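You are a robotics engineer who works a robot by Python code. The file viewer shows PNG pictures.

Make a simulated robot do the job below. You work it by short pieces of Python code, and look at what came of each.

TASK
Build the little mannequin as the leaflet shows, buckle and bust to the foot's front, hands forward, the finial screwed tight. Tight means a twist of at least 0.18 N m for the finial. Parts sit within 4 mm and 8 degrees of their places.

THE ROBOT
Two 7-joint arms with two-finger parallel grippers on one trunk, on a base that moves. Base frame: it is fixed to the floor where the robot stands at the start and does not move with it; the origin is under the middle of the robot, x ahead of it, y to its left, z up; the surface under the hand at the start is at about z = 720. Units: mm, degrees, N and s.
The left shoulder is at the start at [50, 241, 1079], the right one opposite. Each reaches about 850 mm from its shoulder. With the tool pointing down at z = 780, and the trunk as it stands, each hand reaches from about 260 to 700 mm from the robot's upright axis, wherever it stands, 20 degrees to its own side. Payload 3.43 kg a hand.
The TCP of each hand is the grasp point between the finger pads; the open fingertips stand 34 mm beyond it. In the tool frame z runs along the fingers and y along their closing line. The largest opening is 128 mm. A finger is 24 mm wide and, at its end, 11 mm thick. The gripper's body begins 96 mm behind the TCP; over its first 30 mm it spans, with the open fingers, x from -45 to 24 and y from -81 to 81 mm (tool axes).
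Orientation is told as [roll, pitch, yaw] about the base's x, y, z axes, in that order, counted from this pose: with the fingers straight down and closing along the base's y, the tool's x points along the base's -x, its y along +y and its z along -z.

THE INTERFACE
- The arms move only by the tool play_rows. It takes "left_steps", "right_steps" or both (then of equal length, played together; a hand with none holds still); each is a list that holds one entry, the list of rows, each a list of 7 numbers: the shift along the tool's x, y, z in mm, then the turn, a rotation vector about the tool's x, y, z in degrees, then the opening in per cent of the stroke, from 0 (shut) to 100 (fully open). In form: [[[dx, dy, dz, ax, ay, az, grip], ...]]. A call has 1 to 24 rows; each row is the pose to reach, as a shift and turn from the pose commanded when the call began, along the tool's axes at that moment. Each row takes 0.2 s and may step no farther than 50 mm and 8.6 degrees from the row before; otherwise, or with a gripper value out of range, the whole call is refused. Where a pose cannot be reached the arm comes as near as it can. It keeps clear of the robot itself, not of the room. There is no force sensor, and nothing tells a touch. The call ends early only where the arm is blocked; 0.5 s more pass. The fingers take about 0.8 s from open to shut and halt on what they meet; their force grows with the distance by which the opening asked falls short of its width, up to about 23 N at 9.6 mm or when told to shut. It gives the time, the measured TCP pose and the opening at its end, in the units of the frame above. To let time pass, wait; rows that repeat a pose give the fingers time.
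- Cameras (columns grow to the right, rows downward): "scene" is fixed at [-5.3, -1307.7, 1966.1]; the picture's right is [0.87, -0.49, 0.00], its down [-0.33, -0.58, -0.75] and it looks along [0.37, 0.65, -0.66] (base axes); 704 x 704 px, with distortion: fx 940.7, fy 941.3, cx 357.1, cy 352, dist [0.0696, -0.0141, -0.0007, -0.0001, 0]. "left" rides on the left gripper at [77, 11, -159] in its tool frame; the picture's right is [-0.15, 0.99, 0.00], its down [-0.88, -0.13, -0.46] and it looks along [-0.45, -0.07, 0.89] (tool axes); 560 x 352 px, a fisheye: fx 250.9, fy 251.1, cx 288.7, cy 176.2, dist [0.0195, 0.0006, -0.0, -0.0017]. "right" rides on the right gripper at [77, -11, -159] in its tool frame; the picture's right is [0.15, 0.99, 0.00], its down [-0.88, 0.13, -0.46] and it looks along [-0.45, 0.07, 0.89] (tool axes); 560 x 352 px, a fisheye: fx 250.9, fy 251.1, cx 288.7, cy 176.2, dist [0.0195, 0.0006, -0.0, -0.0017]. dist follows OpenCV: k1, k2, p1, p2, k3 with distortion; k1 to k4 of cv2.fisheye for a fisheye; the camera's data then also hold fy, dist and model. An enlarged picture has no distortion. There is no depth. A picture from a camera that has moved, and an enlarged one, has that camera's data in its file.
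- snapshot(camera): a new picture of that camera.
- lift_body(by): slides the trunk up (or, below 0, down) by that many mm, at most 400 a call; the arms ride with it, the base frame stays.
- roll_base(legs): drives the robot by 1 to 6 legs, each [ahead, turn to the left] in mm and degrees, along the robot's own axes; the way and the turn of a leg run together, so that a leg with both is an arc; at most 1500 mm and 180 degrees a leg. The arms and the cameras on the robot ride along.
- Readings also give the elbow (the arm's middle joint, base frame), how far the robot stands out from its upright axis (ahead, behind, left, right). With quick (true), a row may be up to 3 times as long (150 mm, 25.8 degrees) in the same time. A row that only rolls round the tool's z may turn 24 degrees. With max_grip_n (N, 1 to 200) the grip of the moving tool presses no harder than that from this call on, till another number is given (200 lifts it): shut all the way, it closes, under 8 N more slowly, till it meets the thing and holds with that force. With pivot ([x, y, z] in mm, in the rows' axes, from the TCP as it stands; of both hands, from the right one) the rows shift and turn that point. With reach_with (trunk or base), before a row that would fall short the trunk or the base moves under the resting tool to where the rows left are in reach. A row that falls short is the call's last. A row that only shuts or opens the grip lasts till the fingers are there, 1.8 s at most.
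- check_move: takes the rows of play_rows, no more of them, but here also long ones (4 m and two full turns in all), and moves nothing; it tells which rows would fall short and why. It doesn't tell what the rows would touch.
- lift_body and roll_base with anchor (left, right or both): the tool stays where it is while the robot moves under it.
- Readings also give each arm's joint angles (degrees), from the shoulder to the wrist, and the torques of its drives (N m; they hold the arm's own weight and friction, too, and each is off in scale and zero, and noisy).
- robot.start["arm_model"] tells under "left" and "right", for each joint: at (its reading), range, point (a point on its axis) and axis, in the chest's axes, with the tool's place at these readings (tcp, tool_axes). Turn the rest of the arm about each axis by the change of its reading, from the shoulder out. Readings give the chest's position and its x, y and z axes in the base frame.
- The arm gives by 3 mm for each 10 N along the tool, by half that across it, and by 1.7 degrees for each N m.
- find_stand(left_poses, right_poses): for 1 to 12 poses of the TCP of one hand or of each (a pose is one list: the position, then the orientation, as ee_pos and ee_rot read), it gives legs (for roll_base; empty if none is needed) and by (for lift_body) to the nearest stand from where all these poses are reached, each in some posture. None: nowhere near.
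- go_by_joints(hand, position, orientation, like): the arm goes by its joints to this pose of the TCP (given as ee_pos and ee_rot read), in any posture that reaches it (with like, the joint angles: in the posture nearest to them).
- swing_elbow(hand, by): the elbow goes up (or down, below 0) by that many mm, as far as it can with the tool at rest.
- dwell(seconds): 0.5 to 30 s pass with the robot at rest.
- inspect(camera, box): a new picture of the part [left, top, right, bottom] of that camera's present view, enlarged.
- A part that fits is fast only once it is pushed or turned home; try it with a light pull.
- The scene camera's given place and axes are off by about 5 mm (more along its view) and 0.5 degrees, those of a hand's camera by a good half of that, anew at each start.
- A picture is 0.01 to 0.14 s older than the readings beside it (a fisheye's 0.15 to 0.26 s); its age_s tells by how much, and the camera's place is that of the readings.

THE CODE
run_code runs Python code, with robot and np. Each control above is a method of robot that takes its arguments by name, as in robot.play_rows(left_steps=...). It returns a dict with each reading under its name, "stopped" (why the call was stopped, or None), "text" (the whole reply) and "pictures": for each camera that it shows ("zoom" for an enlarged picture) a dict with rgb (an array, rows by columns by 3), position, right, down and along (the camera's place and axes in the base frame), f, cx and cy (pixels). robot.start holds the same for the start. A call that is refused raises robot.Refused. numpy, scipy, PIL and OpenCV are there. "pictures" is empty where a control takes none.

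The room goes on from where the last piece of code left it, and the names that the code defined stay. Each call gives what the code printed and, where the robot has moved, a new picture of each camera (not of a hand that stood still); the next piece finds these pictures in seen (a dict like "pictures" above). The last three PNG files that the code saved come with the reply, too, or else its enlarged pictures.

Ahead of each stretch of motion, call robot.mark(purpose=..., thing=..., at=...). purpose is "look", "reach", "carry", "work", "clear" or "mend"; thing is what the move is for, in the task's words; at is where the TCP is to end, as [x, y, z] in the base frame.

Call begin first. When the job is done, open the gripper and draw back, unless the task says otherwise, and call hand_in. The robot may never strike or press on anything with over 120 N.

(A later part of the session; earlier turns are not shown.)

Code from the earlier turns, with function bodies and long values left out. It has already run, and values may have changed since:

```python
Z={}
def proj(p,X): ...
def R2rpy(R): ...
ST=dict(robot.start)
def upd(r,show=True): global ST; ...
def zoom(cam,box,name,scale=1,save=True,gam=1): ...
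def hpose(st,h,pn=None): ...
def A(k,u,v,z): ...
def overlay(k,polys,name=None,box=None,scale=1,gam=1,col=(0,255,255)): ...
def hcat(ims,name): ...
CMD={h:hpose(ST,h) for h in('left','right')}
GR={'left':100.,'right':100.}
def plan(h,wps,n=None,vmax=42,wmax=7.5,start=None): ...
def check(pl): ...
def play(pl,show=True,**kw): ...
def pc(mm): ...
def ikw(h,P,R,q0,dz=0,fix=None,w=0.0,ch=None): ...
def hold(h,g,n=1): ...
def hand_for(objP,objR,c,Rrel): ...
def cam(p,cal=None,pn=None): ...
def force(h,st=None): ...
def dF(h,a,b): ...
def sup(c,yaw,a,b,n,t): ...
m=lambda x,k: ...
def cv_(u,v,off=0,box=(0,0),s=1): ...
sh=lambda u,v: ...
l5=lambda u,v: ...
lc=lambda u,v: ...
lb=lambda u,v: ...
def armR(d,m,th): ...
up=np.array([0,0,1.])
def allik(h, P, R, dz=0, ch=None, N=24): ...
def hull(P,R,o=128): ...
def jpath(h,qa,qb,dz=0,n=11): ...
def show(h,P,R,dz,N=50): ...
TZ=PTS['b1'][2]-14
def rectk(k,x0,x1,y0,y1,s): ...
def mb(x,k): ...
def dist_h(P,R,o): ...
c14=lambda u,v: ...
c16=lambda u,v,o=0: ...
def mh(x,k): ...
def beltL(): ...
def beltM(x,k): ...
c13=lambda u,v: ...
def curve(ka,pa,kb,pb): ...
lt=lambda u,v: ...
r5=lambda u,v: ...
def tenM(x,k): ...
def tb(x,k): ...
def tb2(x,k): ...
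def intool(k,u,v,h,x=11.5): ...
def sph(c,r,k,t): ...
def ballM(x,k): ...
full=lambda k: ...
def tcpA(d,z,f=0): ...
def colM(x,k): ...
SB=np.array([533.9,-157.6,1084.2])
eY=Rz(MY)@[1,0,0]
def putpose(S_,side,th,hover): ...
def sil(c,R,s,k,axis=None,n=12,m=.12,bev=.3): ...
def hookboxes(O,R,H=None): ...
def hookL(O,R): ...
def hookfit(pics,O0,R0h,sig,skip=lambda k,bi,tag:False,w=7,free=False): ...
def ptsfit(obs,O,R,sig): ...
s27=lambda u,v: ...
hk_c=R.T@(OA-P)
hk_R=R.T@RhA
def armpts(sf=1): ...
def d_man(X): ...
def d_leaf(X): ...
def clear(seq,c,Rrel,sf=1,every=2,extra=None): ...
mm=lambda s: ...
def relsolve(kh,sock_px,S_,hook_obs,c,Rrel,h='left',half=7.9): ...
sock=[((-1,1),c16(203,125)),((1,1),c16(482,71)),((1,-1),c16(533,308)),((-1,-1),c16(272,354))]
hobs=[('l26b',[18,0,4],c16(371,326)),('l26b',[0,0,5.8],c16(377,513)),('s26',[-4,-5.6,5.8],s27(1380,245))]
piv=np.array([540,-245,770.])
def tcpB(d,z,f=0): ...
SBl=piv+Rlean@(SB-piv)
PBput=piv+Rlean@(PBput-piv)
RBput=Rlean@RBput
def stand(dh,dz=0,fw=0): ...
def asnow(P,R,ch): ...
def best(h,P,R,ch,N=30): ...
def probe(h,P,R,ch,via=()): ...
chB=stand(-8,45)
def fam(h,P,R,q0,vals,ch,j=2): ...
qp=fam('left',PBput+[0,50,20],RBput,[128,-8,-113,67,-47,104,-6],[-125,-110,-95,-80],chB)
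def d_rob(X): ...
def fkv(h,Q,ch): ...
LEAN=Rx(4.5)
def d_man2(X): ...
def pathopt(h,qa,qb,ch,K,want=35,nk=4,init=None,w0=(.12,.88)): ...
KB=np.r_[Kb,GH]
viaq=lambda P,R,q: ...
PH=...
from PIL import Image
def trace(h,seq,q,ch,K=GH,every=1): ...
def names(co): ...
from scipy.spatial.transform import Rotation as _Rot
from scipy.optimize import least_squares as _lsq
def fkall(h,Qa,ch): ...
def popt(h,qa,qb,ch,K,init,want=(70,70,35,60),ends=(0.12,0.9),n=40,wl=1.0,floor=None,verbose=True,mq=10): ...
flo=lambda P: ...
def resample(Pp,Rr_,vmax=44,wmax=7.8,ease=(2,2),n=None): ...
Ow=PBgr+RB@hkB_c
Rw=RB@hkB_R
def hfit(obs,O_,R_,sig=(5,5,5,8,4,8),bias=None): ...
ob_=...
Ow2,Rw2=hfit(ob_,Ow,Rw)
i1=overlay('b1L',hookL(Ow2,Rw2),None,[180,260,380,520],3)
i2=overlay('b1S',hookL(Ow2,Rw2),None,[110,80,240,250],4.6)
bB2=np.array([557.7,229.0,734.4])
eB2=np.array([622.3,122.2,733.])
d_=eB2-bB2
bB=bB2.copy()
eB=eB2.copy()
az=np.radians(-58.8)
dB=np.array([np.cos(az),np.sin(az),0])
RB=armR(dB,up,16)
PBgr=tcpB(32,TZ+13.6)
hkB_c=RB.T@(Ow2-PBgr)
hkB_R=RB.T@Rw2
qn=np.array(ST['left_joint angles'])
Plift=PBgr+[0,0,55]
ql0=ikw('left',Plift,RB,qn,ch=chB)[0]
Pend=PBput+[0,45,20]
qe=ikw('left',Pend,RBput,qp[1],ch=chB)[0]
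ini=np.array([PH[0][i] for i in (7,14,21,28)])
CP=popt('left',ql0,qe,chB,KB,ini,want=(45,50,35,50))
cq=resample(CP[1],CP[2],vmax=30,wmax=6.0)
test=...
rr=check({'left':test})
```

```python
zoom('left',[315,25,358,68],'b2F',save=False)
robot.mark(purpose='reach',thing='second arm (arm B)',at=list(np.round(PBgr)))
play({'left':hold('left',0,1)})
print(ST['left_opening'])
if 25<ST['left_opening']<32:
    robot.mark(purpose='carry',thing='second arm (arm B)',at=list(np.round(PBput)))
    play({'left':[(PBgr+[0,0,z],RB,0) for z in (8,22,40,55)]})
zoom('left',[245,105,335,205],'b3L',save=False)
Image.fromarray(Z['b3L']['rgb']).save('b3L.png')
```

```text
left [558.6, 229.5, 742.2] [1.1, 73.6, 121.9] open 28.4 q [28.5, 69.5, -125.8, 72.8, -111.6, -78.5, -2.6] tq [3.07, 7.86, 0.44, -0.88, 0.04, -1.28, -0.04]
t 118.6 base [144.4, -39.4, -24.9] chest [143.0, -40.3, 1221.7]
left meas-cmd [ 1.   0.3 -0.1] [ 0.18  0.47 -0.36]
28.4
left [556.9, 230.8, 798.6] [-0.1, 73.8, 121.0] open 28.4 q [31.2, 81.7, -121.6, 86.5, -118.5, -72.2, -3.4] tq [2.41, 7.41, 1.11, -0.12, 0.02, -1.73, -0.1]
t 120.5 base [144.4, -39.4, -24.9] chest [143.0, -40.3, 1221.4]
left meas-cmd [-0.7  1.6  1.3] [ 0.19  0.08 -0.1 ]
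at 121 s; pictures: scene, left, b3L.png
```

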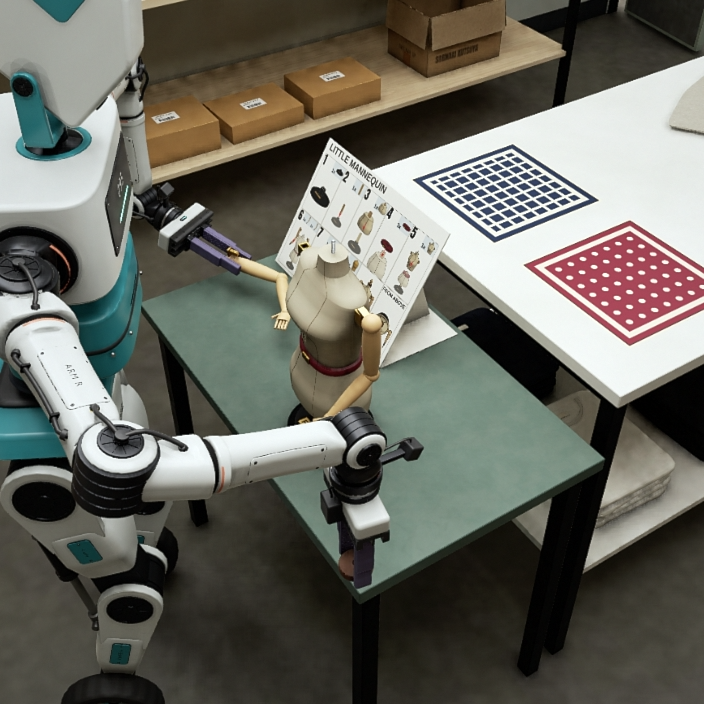

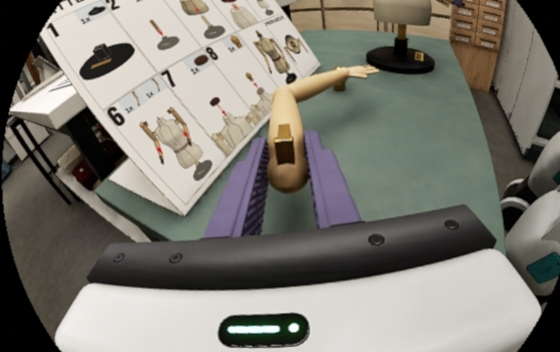

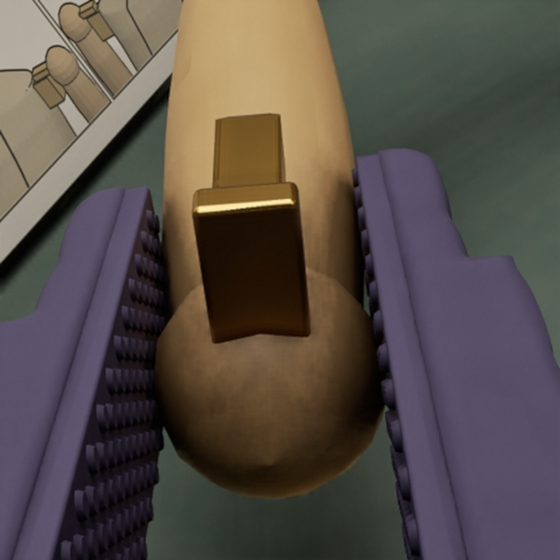

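```python
Pn,Rn=hpose(ST,'left')
Ow,Rw=Pn+Rn@hkB_c,Rn@hkB_R
obB=[('b3L',(-4,5.65,5.8),(192,211),1),('b3L',(-4,-5.65,5.8),(299,205),1),('b3L',(0,5.65,5.8),(193,190),.5),('b3L',(0,-5.65,5.8),(297,183),.5),
     ('b3L',(18,4,4),(214.5,121),1),('b3L',(18,-4,4),(281,116),1),('b3L',(2.6,0,-25.2),(270,382),.5)]
print('ball in hook frame',Rw2.T@(bB-Ow2))
Ow3,Rw3=hfit(obB[:6],Ow,Rw,sig=(1.5,1.5,1.5,2,1.5,2))
hkB_c2,hkB_R2=Rn.T@(Ow3-Pn),Rn.T@Rw3; print(hkB_c2,hkB_R2)
print(proj(cam('b3L'),Ow3+Rw3@(Rw2.T@(bB-Ow2))))
zoom('scene',[280,225,400,345],'b3S',save=False)
i1=overlay('b3L',hookL(Ow3,Rw3),None,[140,80,400,420],2.2)
hcat([i1,Image.fromarray(Z['b3S']['rgb'])],'o')
print(LEAN,SBl,piv)
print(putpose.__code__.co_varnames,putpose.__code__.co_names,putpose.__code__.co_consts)
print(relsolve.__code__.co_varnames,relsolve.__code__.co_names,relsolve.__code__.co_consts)
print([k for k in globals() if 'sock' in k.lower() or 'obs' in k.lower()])
```

```text
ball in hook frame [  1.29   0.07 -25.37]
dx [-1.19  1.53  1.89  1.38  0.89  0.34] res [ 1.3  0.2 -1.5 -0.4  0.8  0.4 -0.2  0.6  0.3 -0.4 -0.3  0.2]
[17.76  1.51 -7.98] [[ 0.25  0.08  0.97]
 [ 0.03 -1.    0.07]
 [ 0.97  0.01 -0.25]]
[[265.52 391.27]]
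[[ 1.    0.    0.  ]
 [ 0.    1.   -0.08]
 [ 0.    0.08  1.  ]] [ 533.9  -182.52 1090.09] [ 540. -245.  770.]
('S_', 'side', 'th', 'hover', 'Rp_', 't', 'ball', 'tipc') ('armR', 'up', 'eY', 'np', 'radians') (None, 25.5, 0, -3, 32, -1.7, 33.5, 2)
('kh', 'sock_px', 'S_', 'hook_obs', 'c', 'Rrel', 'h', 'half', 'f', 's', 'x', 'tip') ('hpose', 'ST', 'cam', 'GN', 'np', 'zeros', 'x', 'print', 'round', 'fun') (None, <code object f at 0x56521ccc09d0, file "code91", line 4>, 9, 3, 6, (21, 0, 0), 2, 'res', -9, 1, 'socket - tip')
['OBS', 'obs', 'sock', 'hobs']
at 121 s; pictures: o.png
```

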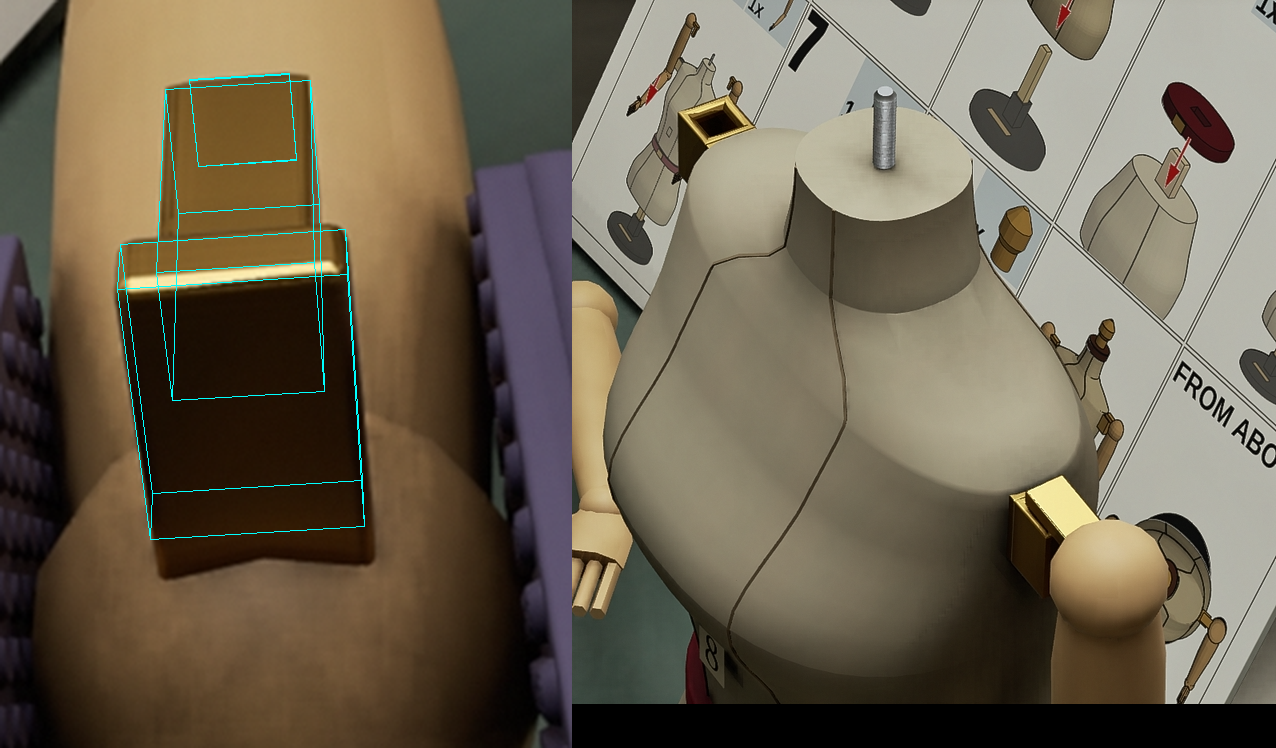

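```python
hkB_c=np.array([16.9,1.4,-6.4]); hkB_R=hkB_R2.copy()
print(A('b3S',144.7,120.3,1090.1), [A('b3S',u,v,1090.1).round(1) for u,v in ((107,113),(155,95),(183,126),(134,147))])
print('stud',A('b3S',313,92,1157.0), 'neck',A('b3S',312,165,1131.0))
print(sock,hobs)
upl=LEAN@up; eYl=LEAN@eY
RhB=np.column_stack([-upl,np.cross(eYl,upl),-eYl])
Oh=SBl+29*upl+2.5*eYl
Phov,Rhov=hand_for(Oh,RhB,hkB_c,hkB_R); print(Phov,R2rpy(Rhov),PBput,R2rpy(RBput))
# carried-arm model, from the arm as it lay on the table
hB=[A('b1S',540,540,729),A('b1S',508,670,724),A('b1S',447,588,724),A('b1S',540,675,724)]
print(hB,[RB.T@(p-PBgr) for p in hB], RB.T@(eB-PBgr))
qn=np.array(ST['left_joint angles'])
Pend=Phov+[0,40,22]
qe=ikw('left',Pend,Rhov,qe,ch=chB)[0]; print(qe)
CP=popt('left',ikw('left',CMD['left'][0],CMD['left'][1],qn,ch=chB)[0],qe,chB,KB,np.array([CP[0][i] for i in (8,16,23,31)]),want=(50,55,40,50))
```

```text
[ 533.43 -180.59 1090.1 ] [array([ 525.9, -172.4, 1090.1]), array([ 541.4, -171.2, 1090.1]), array([ 541.4, -188.1, 1090.1]), array([ 525.2, -190.4, 1090.1])]
stud [ 535.79 -276.   1157.  ] neck [ 537.25 -271.91 1131.  ]
[((-1, 1), (126.6875, 77.9375)), ((1, 1), (301.0625, 44.1875)), ((1, -1), (332.9375, 192.3125)), ((-1, -1), (169.8125, 221.0625))] [('l26b', [18, 0, 4], (231.6875, 203.5625)), ('l26b', [0, 0, 5.8], (235.4375, 320.4375)), ('s26', [-4, -5.6, 5.8], (380.996062992126, 192.80708661417322))]
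[ 533.19 -164.2  1118.68] [ -2.13 -18.95  97.1 ] [ 533.18 -166.76 1118.62] [ -0.19 -20.5   92.36]
[array([585.36,  29.57, 729.  ]), array([554.73, -11.61, 724.  ]), array([555.02,  28.93, 724.  ]), array([561.7 , -17.97, 724.  ])] [array([ 38.19,  79.65, 181.62]), array([ 38.72, 127.19, 201.61]), array([ 29.21, 105.94, 168.42]), array([ 41.21, 124.52, 210.31])] [ 25.47   0.07 122.75]
[ 126.84   13.01 -110.27   91.45  -52.48   99.48   10.69]
cost 291 len 534 turn 118
[558. 229. 797.] [ 0.5  -0.82 -0.28] [  31.   81. -122.   86. -118.  -73.   -4.] m 25 [209.  80.  54. 212.] el [ 442.  421. 1163.]
[571. 195. 800.] [ 0.51 -0.78 -0.36] [  38.   85. -122.   96. -115.  -59.   -4.] m 25 [178.  62.  49. 204.] el [ 439.  426. 1181.]
[578. 159. 808.] [ 0.49 -0.75 -0.44] [  46.   88. -122.  106. -112.  -44.   -4.] m 25 [147.  56.  46. 179.] el [ 434.  431. 1196.]
[585. 125. 819.] [ 0.43 -0.73 -0.53] [  54.   90. -122.  114. -107.  -28.   -4.] m 25 [118.  55.  44. 161.] el [ 428.  434. 1206.]
[591.  96. 833.] [ 0.34 -0.7  -0.62] [  63.   91. -121.  119. -102.  -10.   -4.] m 25 [ 92.  58.  41. 154.] el [ 426.  435. 1210.]
[593.  69. 849.] [ 0.22 -0.67 -0.71] [  73.   90. -119.  122.  -96.    8.   -4.] m 22 [ 65.  71.  40. 155.] el [ 434.  431. 1209.]
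[592.  44. 868.] [ 0.08 -0.61 -0.79] [  82.   86. -118.  122.  -90.   25.   -3.] m 22 [ 50.  92.  42. 159.] el [ 457.  418. 1209.]
[589.  21. 894.] [-0.05 -0.51 -0.86] [  90.   79. -116.  121.  -84.   41.   -3.] m 23 [ 59. 118.  50. 166.] el [ 490.  395. 1215.]
[585.  -2. 927.] [-0.16 -0.38 -0.91] [  97.   69. -115.  118.  -78.   55.   -1.] m 26 [ 85. 147.  67. 173.] el [ 526.  359. 1232.]
[576. -25. 966.] [-0.22 -0.23 -0.95] [ 104.   59. -114.  115.  -72.   66.    1.] m 29 [ 50. 175.  90. 160.] el [ 556.  313. 1259.]
[ 567.  -47. 1009.] [-0.23 -0.07 -0.97] [ 111.   47. -113.  111.  -66.   76.    4.] m 33 [ 61. 207. 116. 138.] el [ 575.  261. 1295.]
[ 560.  -70. 1052.] [-0.18  0.08 -0.98] [ 116.   36. -112.  105.  -60.   84.    6.] m 31 [ 79. 231. 143. 130.] el [ 577.  205. 1333.]
[ 551.  -97. 1097.] [-0.1   0.21 -0.97] [ 122.   24. -111.   99.  -56.   92.    9.] m 23 [ 55. 253. 172. 131.] el [ 565.  150. 1370.]
[ 533. -124. 1141.] [-0.    0.33 -0.95] [ 127.   13. -110.   91.  -52.   99.   11.] m 16 [ 42. 281. 203. 132.] el [ 538.   97. 1402.]
at 121 s; pictures: none, as the robot has not moved
```

```python
Xg=CP[1][:,None]+np.einsum('nij,kj->nki',CP[2],KB[:,:3])
dfin=np.linalg.norm(Xg-np.array([621.8,-52.5,745]),axis=2)-KB[:,3]-20
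print('finial clearance',dfin.min())
Phov=Phov+[-0.3,1.2,0]
Pp=np.vstack([CP[1],CP[1][-1]+(Phov-CP[1][-1])*np.array([[.25,.3,.1],[.5,.6,.3],[.75,.85,.6],[1,1,1]])]); Rr_=np.concatenate([CP[2],np.tile(Rhov,(4,1,1))])
cq=resample(Pp,Rr_,vmax=30,wmax=6.5,ease=(1,4)); print(len(cq))
cq=[(a,b,0) for a,b in cq]
print([c[0].round() for c in cq[-6:]])
rr=check({'left':cq[1::2]+[cq[-1]]})
if dfin.min()>20 and 'every row is in reach' in rr['text']:
    robot.mark(purpose='carry',thing='second arm (arm B)',at=list(np.round(Phov-[0,0,29])))
    play({'left':cq[:-3]})
    print(CMD['left'][0])
```

```text
finial clearance -1.9653192097559042
24
[array([ 548., -103., 1107.]), array([ 538., -118., 1131.]), array([ 533., -135., 1139.]), array([ 533., -151., 1132.]), array([ 533., -160., 1124.]), array([ 533., -163., 1119.])]
13 rows: every row is in reach
at 121 s; pictures: scene
```

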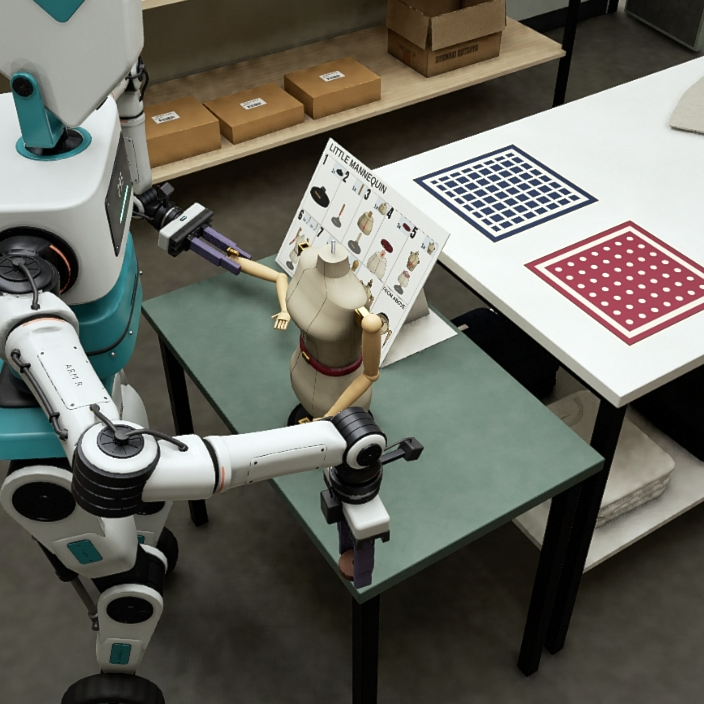

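```python
qs_=ikw('left',CMD['left'][0],CMD['left'][1],qn,ch=chB)[0]
CP=popt('left',qs_,qe,chB,KB,np.array([CP[0][i] for i in (8,16,23,31)]),want=(50,55,90,50),ends=(0.2,0.9))
Xg=CP[1][:,None]+np.einsum('nij,kj->nki',CP[2],KB[:,:3])
dfin=np.linalg.norm(Xg-np.array([621.8,-52.5,745]),axis=2)-KB[:,3]-20
print('finial clearance',dfin.min())
Pp=np.vstack([CP[1],CP[1][-1]+(Phov-CP[1][-1])*np.array([[.25,.3,.1],[.5,.6,.3],[.75,.85,.6],[1,1,1]])]); Rr_=np.concatenate([CP[2],np.tile(Rhov,(4,1,1))])
cq=resample(Pp,Rr_,vmax=30,wmax=6.5,ease=(1,4)); print(len(cq))
cq=[(a,b,0) for a,b in cq]
for c in cq[-7:]:
    Xc=c[0]+KB[:,:3]@c[1].T; dd=d_man2(Xc)-KB[:,3]; print(c[0].round(),dd.min().round(),dd.argmin())
rr=check({'left':cq[1::2]+[cq[-1]]})
```

```text
cost 345 len 536 turn 115
[558. 229. 797.] [ 0.5  -0.82 -0.28] [  31.   81. -122.   86. -118.  -73.   -4.] m 25 [209.  80.  54. 212.] el [ 442.  421. 1163.]
[574. 189. 821.] [ 0.54 -0.78 -0.3 ] [  39.   86. -122.   99. -114.  -61.   -8.] m 25 [178.  72.  76. 199.] el [ 436.  428. 1187.]
[588. 148. 846.] [ 0.55 -0.76 -0.34] [  47.   90. -122.  110. -109.  -48.  -11.] m 25 [ 83.  70.  97. 174.] el [ 426.  435. 1206.]
[604. 115. 866.] [ 0.51 -0.75 -0.42] [  56.   94. -120.  118. -105.  -31.  -11.] m 26 [ 65.  64. 105. 166.] el [ 415.  441. 1218.]
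[624.  95. 882.] [ 0.44 -0.71 -0.54] [  65.   96. -116.  122. -100.  -11.   -9.] m 22 [ 63.  53. 100. 175.] el [ 406.  445. 1222.]
[634.  82. 901.] [ 0.34 -0.66 -0.67] [  75.   96. -112.  124.  -95.   11.   -6.] m 20 [ 53.  55.  94. 186.] el [ 407.  444. 1220.]
[627.  65. 923.] [ 0.2  -0.6  -0.77] [  84.   93. -110.  125.  -90.   31.   -7.] m 19 [ 59.  79.  90. 186.] el [ 422.  438. 1217.]
[612.  46. 947.] [ 0.06 -0.51 -0.86] [  93.   87. -109.  125.  -86.   48.   -9.] m 19 [ 54. 115.  88. 181.] el [ 453.  421. 1219.]
[600.  25. 972.] [-0.04 -0.38 -0.92] [ 100.   77. -108.  123.  -82.   61.   -9.] m 21 [ 47. 147.  92. 178.] el [ 496.  390. 1233.]
[ 594.   -5. 1000.] [-0.1  -0.23 -0.97] [ 107.   64. -109.  119.  -77.   72.   -6.] m 25 [ 60. 170. 104. 168.] el [ 540.  338. 1261.]
[ 587.  -40. 1031.] [-0.11 -0.07 -0.99] [ 112.   50. -109.  113.  -71.   79.   -1.] m 31 [ 60. 192. 122. 157.] el [ 569.  273. 1298.]
[ 575.  -72. 1066.] [-0.09  0.08 -0.99] [ 117.   36. -109.  106.  -65.   86.    4.] m 29 [ 69. 217. 145. 151.] el [ 576.  207. 1336.]
[ 558. -100. 1103.] [-0.05  0.21 -0.98] [ 122.   24. -110.   99.  -59.   93.    8.] m 22 [ 53. 246. 173. 144.] el [ 564.  149. 1371.]
[ 533. -124. 1141.] [-0.    0.33 -0.95] [ 127.   13. -110.   91.  -52.   99.   11.] m 16 [ 42. 281. 203. 132.] el [ 538.   97. 1402.]
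finial clearance 38.73593068758461
26
[ 566.  -89. 1087.] 65.0 11
[ 554. -104. 1110.] 49.0 11
[ 540. -118. 1132.] 41.0 11
[ 533. -135. 1139.] 34.0 11
[ 533. -151. 1132.] 18.0 1
[ 533. -160. 1124.] 9.0 1
[ 533. -163. 1119.] 5.0 1
14 rows: every row is in reach
at 121 s; pictures: scene
```

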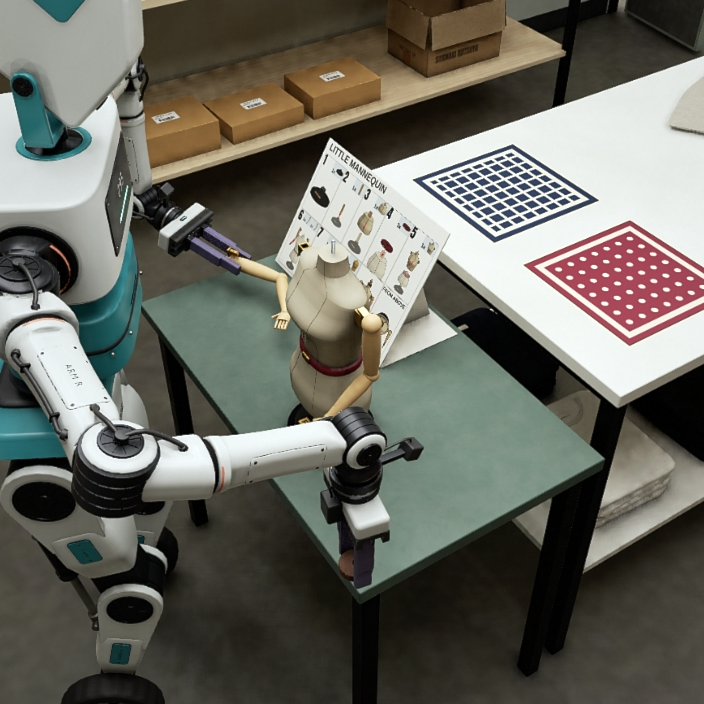

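```python
robot.mark(purpose='carry',thing='second arm (arm B)',at=list(np.round(Phov-[0,0,29])))
cq2=cq[:23]+[(Phov+[0,8,8],Rhov,0)]
play({'left':cq2})
upd(robot.dwell(seconds=0.5),False)
zoom('left',[245,95,325,175],'b4L',save=False)
zoom('scene',[280,215,340,275],'b4S',save=False)
Pn,Rn=hpose(ST,'left'); Ow,Rw=Pn+Rn@hkB_c,Rn@hkB_R
def sockL(S_,Rh,half=7.9):
    return [np.array([S_+Rh@np.array([0,a*half,b*half]) for a,b in ((1,1),(1,-1),(-1,-1),(-1,1),(1,1))])]
SB2=np.array([533.5,-181.2,1090.1])
i1=overlay('b4L',hookL(Ow,Rw)+sockL(SB2,RhB),None,None,1.5)
i2=overlay('b4S',hookL(Ow,Rw)+sockL(SB2,RhB),None,None,1.2)
hcat([i1,i2],'o')
```

```text
left [532.6, -155.3, 1126.6] [-2.0, -18.8, 96.9] open 28.4 q [120.3, 8.5, -105.4, 85.0, -57.0, 102.3, 12.3] tq [14.02, 1.74, 4.38, -3.95, -0.04, 0.4, 0.05]
t 125.8 base [144.4, -39.4, -24.9] chest [142.7, -40.4, 1220.5]
left meas-cmd [-0.3 -0.3 -0.1] [-0.17  0.1  -0.16]
at 126 s; pictures: scene, left, o.png
```

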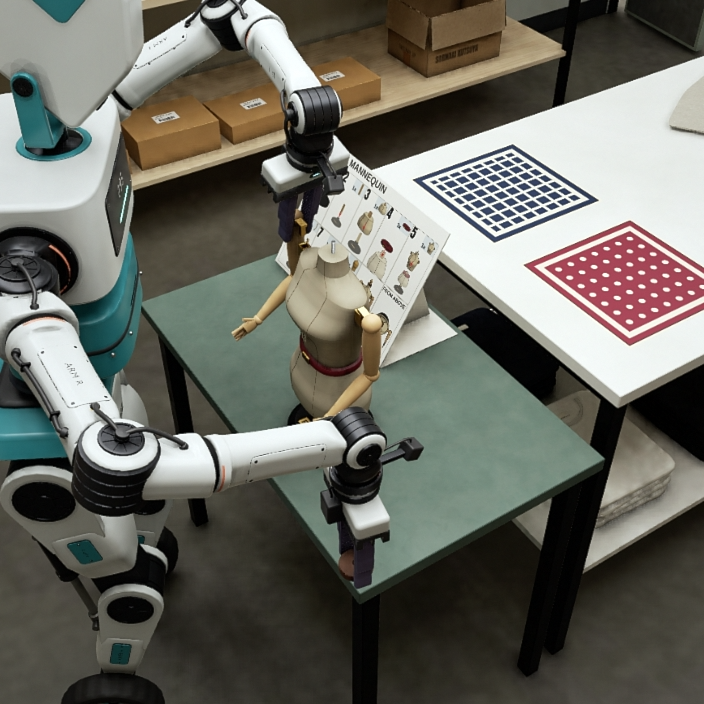

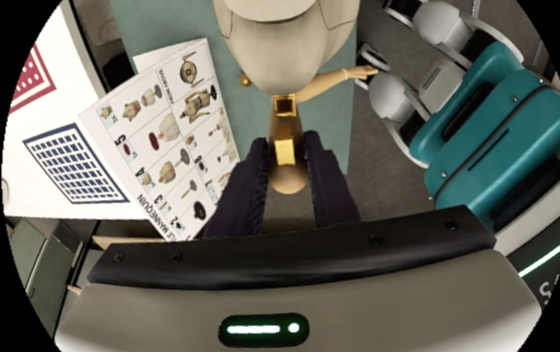

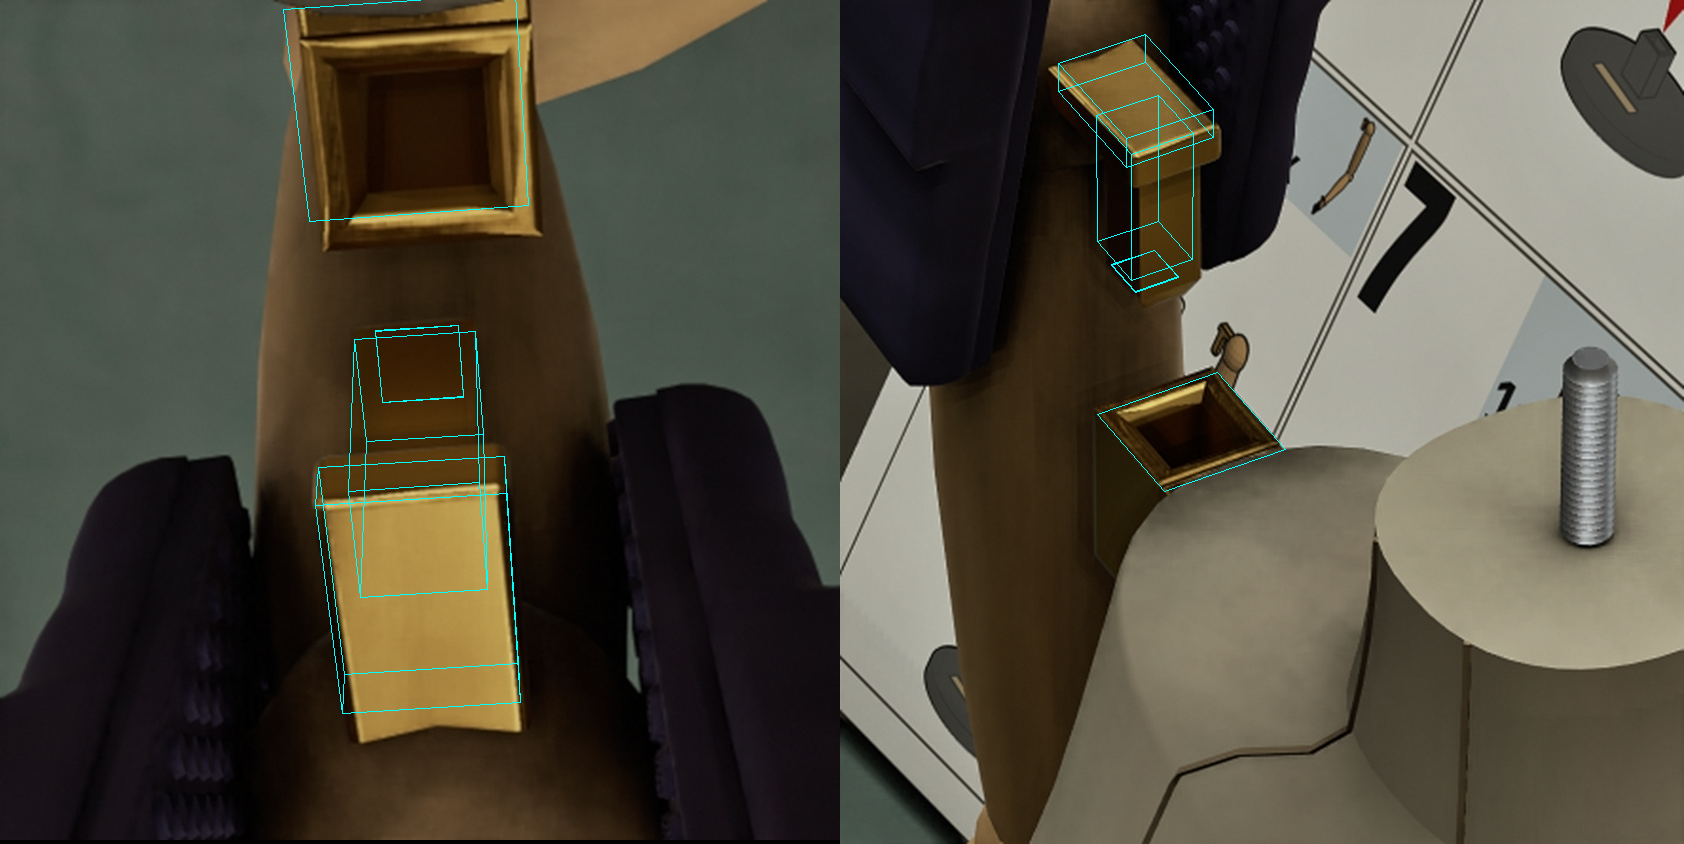

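```python
def rel2(sobs,hobs_,S_,Rs_,O_,Rh_,half=7.9,kS=None):
    def parts(x):
        return S_+x[:3], Rs_@_Rot.from_rotvec(np.radians(x[3:6])).as_matrix(), O_+x[6:9], Rh_@_Rot.from_rotvec(np.radians(x[9:12])).as_matrix()
    def rs(x):
        S1,R1,O1,R2=parts(x); out=[]
        for k,(a,b),px,w in sobs:
            out+=list((np.ravel(proj(cam(k),S1+R1@np.array([0,a*(half+x[14]),b*(half+x[14])])))+(x[12:14] if k==kS else 0)-px)*w)
        for k,L,px,w in hobs_:
            out+=list((np.ravel(proj(cam(k),O1+R2@np.array(L,float)))+(x[12:14] if k==kS else 0)-px)*w)
        return np.r_[out,x/np.array([3,3,3,2,1,1, 2,2,2,2,1.5,2, 10,10,.3])]
    s=_lsq(rs,np.zeros(15)); print('x',s.x.round(2)); print('res',rs(s.x)[:-15].round(1))
    S1,R1,O1,R2=parts(s.x)
    print('tip in socket frame (down,y,z)',(R1.T@(O1+R2@[21,0,0]-S1)).round(2),'rot',np.degrees(_Rot.from_matrix(R1.T@R2).as_rotvec()).round(2))
    return S1,R1,O1,R2
fl=lambda u,v:np.array([u,v])/1.5; fs=lambda u,v:np.array([u-840,v])/1.2
so=[('b4L',(1,1),fl(300,38),.7),('b4L',(-1,1),fl(533,26),.7),('b4L',(-1,-1),fl(543,236),.7),('b4L',(1,-1),fl(324,251),.7),
    ('b4S',(-1,-1),fs(1097,410),.5),('b4S',(1,-1),fs(1219,369),.5),('b4S',(1,1),fs(1285,450),.5),('b4S',(-1,1),fs(1165,491),.5)]
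ho=[('b4L',(-4,5.65,5.8),fl(316,502),.5),('b4L',(-4,-5.65,5.8),fl(505,486),.5),('b4L',(0,5.65,5.8),fl(316,460),.3),('b4L',(0,-5.65,5.8),fl(502,446),.3),
    ('b4L',(18,4,4),fl(356,330),.3),('b4L',(18,-4,4),fl(476,322),.3),
    ('b4S',(-4,-5.65,5.8),fs(1132,158),.4),('b4S',(-4,5.65,5.8),fs(1221,128),.4),('b4S',(0,-5.65,5.8),fs(1133,187),.4),('b4S',(0,5.65,5.8),fs(1221,157),.4),
    ('b4S',(18,-4,4),fs(1140,293),.3),('b4S',(18,4,4),fs(1201,272),.3)]
S1,Rs1,O1,Rh1=rel2(so,ho,SB2,RhB,Ow,Rw,kS='b4S')
print(S1, Rn.T@(O1-Pn))
i1=overlay('b4L',hookL(O1,Rh1)+sockL(S1,Rs1),None,None,1.5)
i2=overlay('b4S',hookL(O1,Rh1)+sockL(S1,Rs1),None,None,1.2)
hcat([i1,i2],'o')
```

```text
x [-0.98  1.94  0.75  0.54  0.53 -0.26 -0.08  1.17 -2.09 -0.55 -0.3   0.1  11.55  7.1   0.04]
res [-0.1  0.2 -0.4 -1.2 -0.5  0.2 -0.6 -0.6 -0.7  0.1 -1.   0.2 -0.6 -0.9 -1.3 -0.8  0.8 -0.6  0.2  0.2  0.9  0.7  0.4  0.8  0.   1.  -0.2  0.8  1.2
 -0.1  0.6 -0.1  1.  -0.3  0.6 -0.3  0.4  1.6  0.4  1.5]
tip in socket frame (down,y,z) [-12.79   0.89  -9.99] rot [-0.94 -1.11  0.18]
[ 532.52 -179.26 1090.85] [16.46  1.42 -4.05]
at 126 s; pictures: o.png
```

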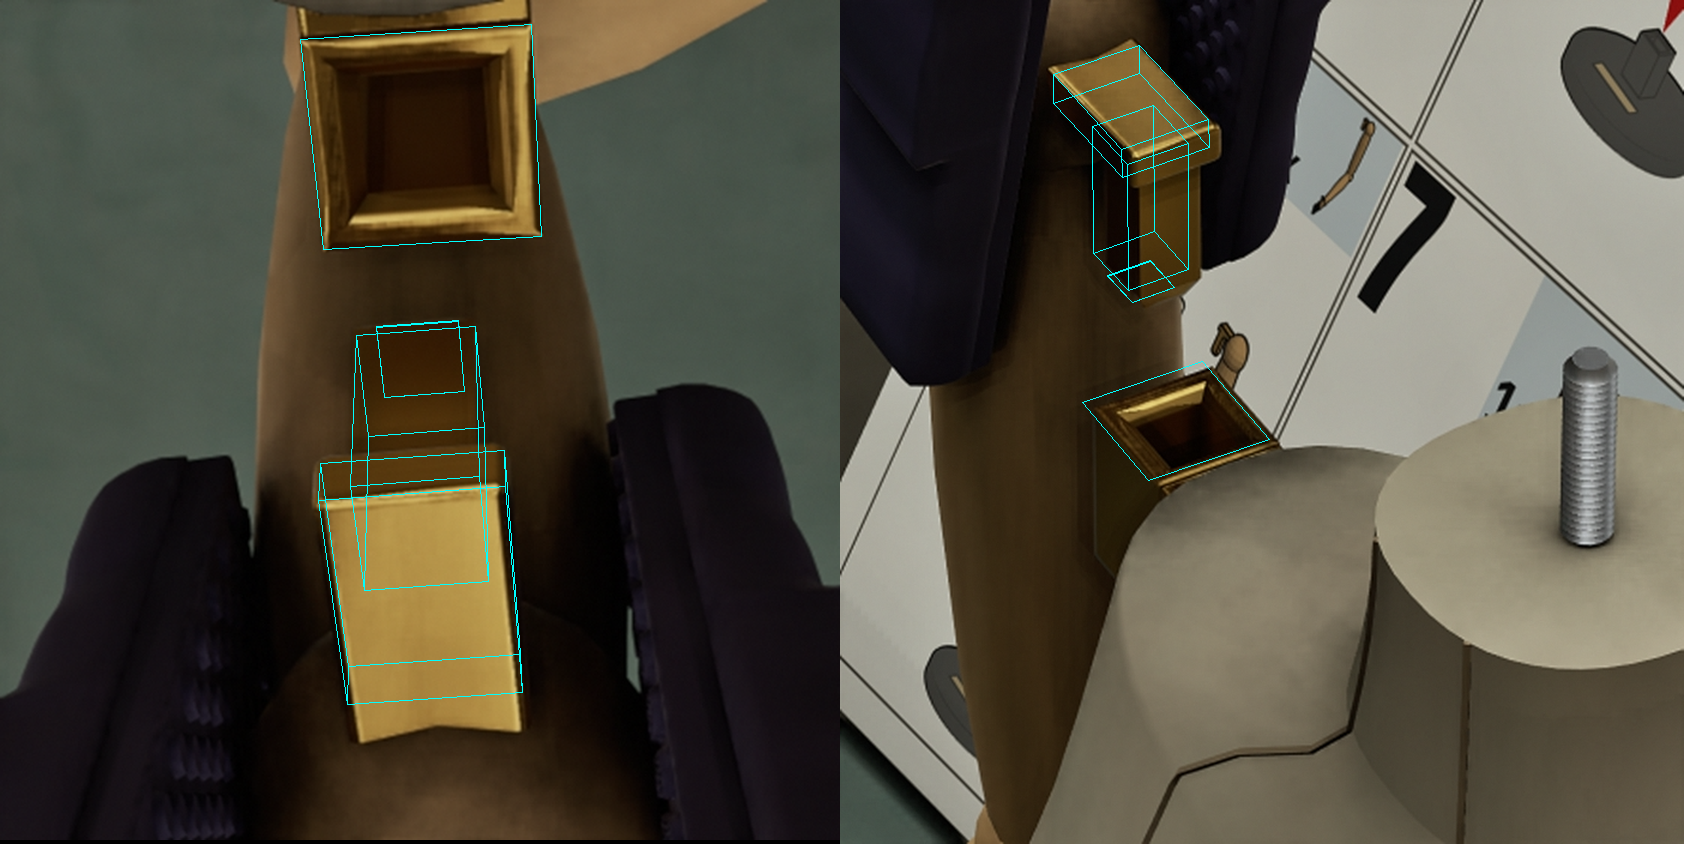

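```python
cB=Rn.T@(O1-Pn); RBr=Rn.T@Rh1
eP=Pn-CMD['left'][0]; print(eP)
Rt=Rs1@_Rot.from_rotvec(np.radians([-0.3,-0.5,0.1])).as_matrix()
def bpose(depth,dy=0,dz=0):
    tip=S1+Rs1@np.array([depth,dy,dz]); O_=tip-Rt@np.array([21,0,0])
    a,b=hand_for(O_,Rt,cB,RBr); return (a-eP*0.5,b,0)
S0=dict(ST)
play({'left':[bpose(-10,0,-4),bpose(-7,0,-0.5),bpose(-4),bpose(-1),bpose(2.5),bpose(6)]})
print(dF('left',S0,ST))
zoom('left',[245,95,325,175],'b5L',save=False)
zoom('scene',[280,215,340,275],'b5S',save=False)
hcat([Image.fromarray(Z['b5L']['rgb']),Image.fromarray(Z['b5S']['rgb'])],'o')
```

```text
[-0.19  0.1   0.22]
left [533.6, -163.8, 1106.5] [-1.8, -19.5, 96.2] open 28.4 q [118.1, 6.8, -106.2, 84.0, -58.3, 101.2, 12.1] tq [13.95, 1.37, 3.74, -3.78, -0.01, 0.52, -0.01]
t 127.8 base [144.4, -39.4, -24.9] chest [142.8, -40.5, 1220.5]
left meas-cmd [ 1.2 -0.3 -0.9] [ 0.18  0.03 -0.03]
[-0.1  0.1 -0.6]
at 128 s; pictures: scene, left, o.png
```

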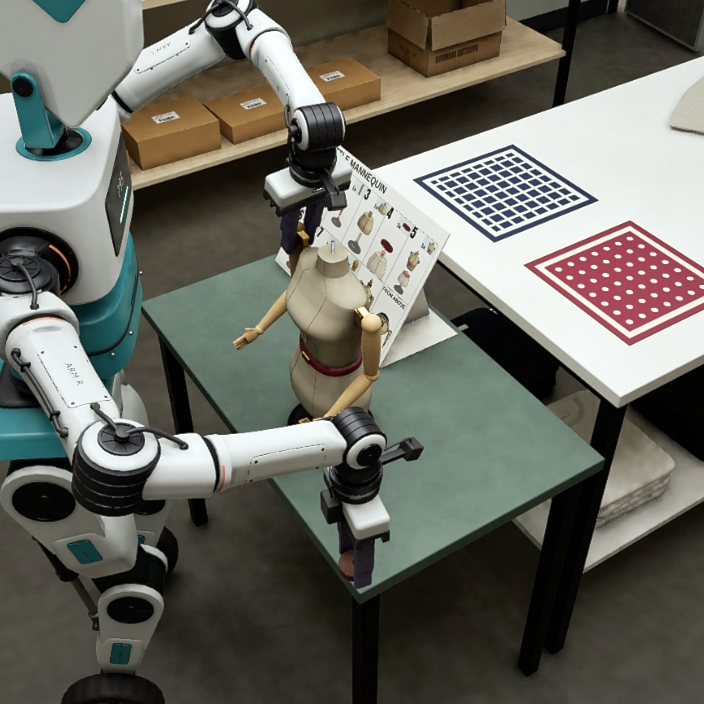

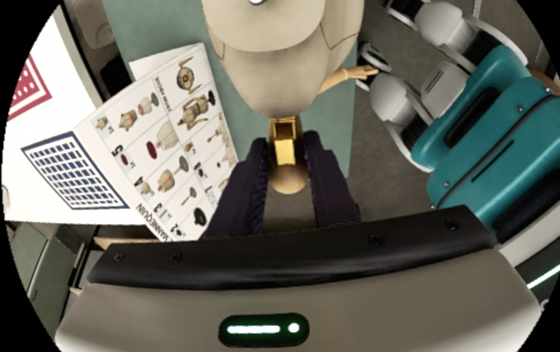

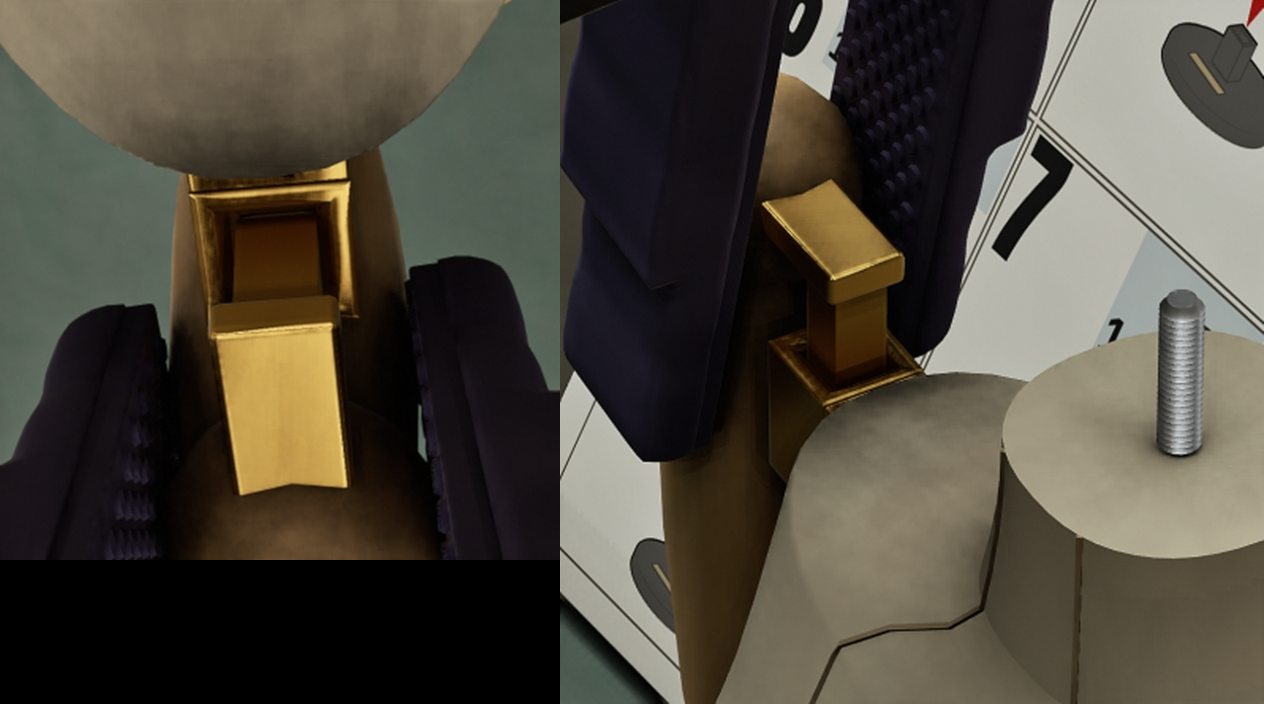

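```python
play({'left':[bpose(10,-0.4),bpose(14,-0.5),bpose(17.5,-0.5),bpose(20.3,-0.5)]})
print(dF('left',S0,ST))
zoom('left',[245,95,325,175],'b6L',save=False)
zoom('scene',[280,215,340,275],'b6S',save=False)
hcat([Image.fromarray(Z['b6L']['rgb']),Image.fromarray(Z['b6S']['rgb'])],'o')
```

```text
left [531.9, -161.9, 1092.7] [-1.8, -19.4, 96.4] open 28.4 q [116.9, 7.1, -106.9, 85.3, -59.3, 99.7, 12.9] tq [13.65, 0.79, 3.95, -3.42, 0.05, 0.59, -0.05]
t 129.0 base [144.4, -39.4, -24.9] chest [142.8, -40.4, 1220.5]
left meas-cmd [ 0.1  0.4 -0.4] [0.08 0.02 0.17]
[ 0.4 -0.3 -0.4]
at 129 s; pictures: scene, left, o.png
```

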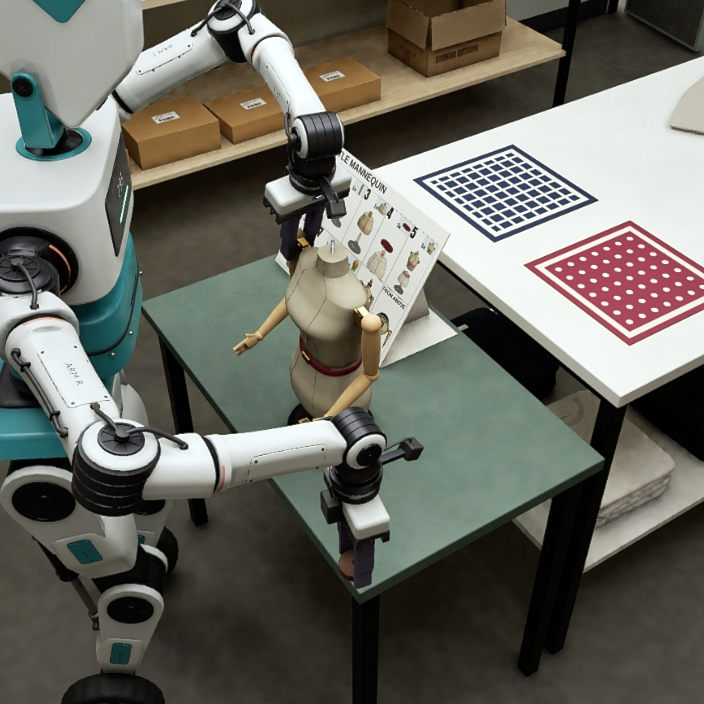

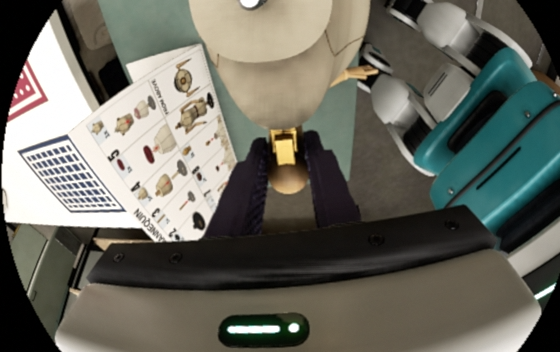

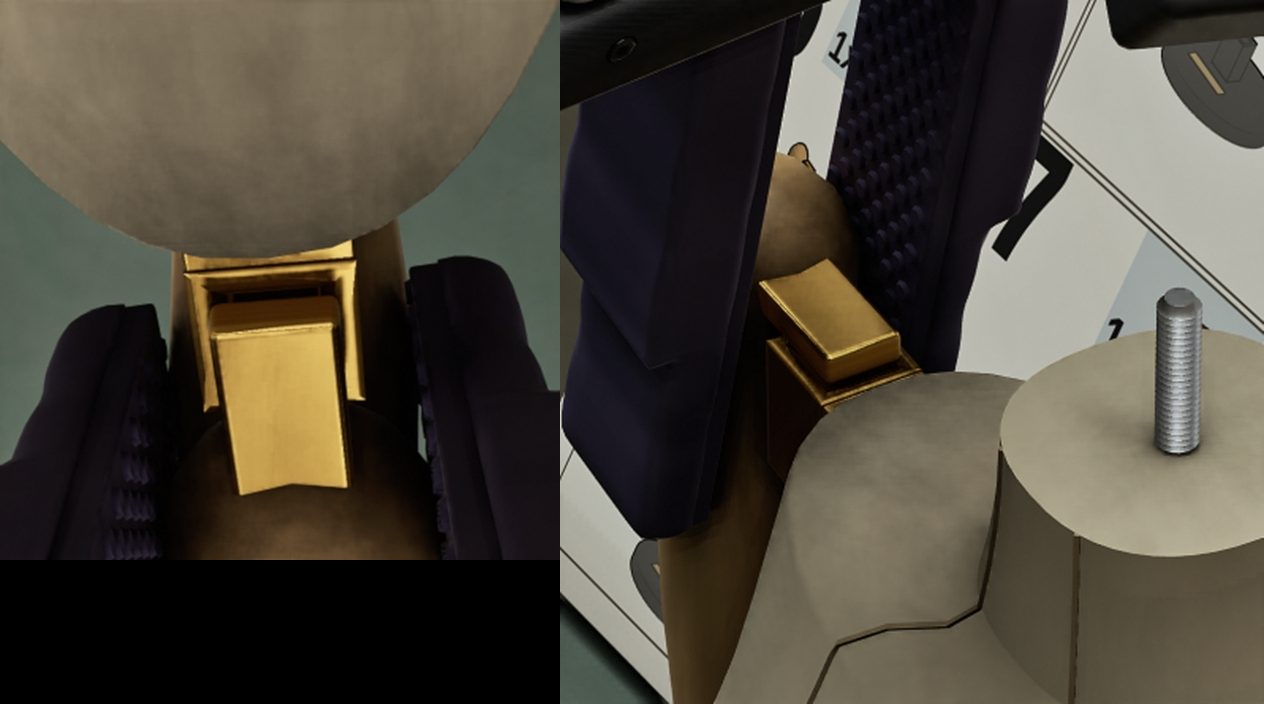

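```python
robot.mark(purpose='work',thing='second arm (arm B): seat it and stand the figure upright',at=[532,-138,1085])
Pa,Ra,_=bpose(21.5,-0.5)
def rotp(P_,R_,a,ax=(1,0,0),c=piv):
    Rm=_Rot.from_rotvec(np.radians(a)*np.array(ax,float)).as_matrix(); return c+Rm@(P_-c),Rm@R_
sq=[(*rotp(Pa,Ra,-a),0) for a in (0,0.5,1.3,2.2,3.1,3.8,4.25)]
print(sq[-1][0])
play({'left':sq})
print(dF('left',S0,ST))
zoom('left',[245,95,325,175],'b7L',save=False)
zoom('scene',[275,215,355,295],'b7S',save=False)
zoom('scene',[265,225,425,445],'b7W',save=False)
print('stud upright at',proj(cam('b7S'),np.array([537.3,-245.8,1158.3])),'socket',proj(cam('b7S'),SB))
hcat([Image.fromarray(Z[k]['rgb']) for k in ('b7L','b7S','b7W')],'o')
```

```text
[ 531.78 -138.54 1084.9 ]
left [533.1, -138.2, 1084.7] [-1.2, -15.6, 96.0] open 28.4 q [117.4, 14.4, -106.5, 94.6, -61.0, 95.1, 14.8] tq [13.73, 1.23, 3.89, -2.86, 0.04, 0.47, 0.04]
t 130.9 base [144.4, -39.4, -24.9] chest [142.7, -40.5, 1220.5]
left meas-cmd [ 1.3  0.3 -0.2] [ 0.49  0.18 -0.06]
[ 0.5 -0.   0.2]
stud upright at [[439.04 129.44]] socket [[208.94 231.05]]
at 131 s; pictures: scene, left, o.png
```

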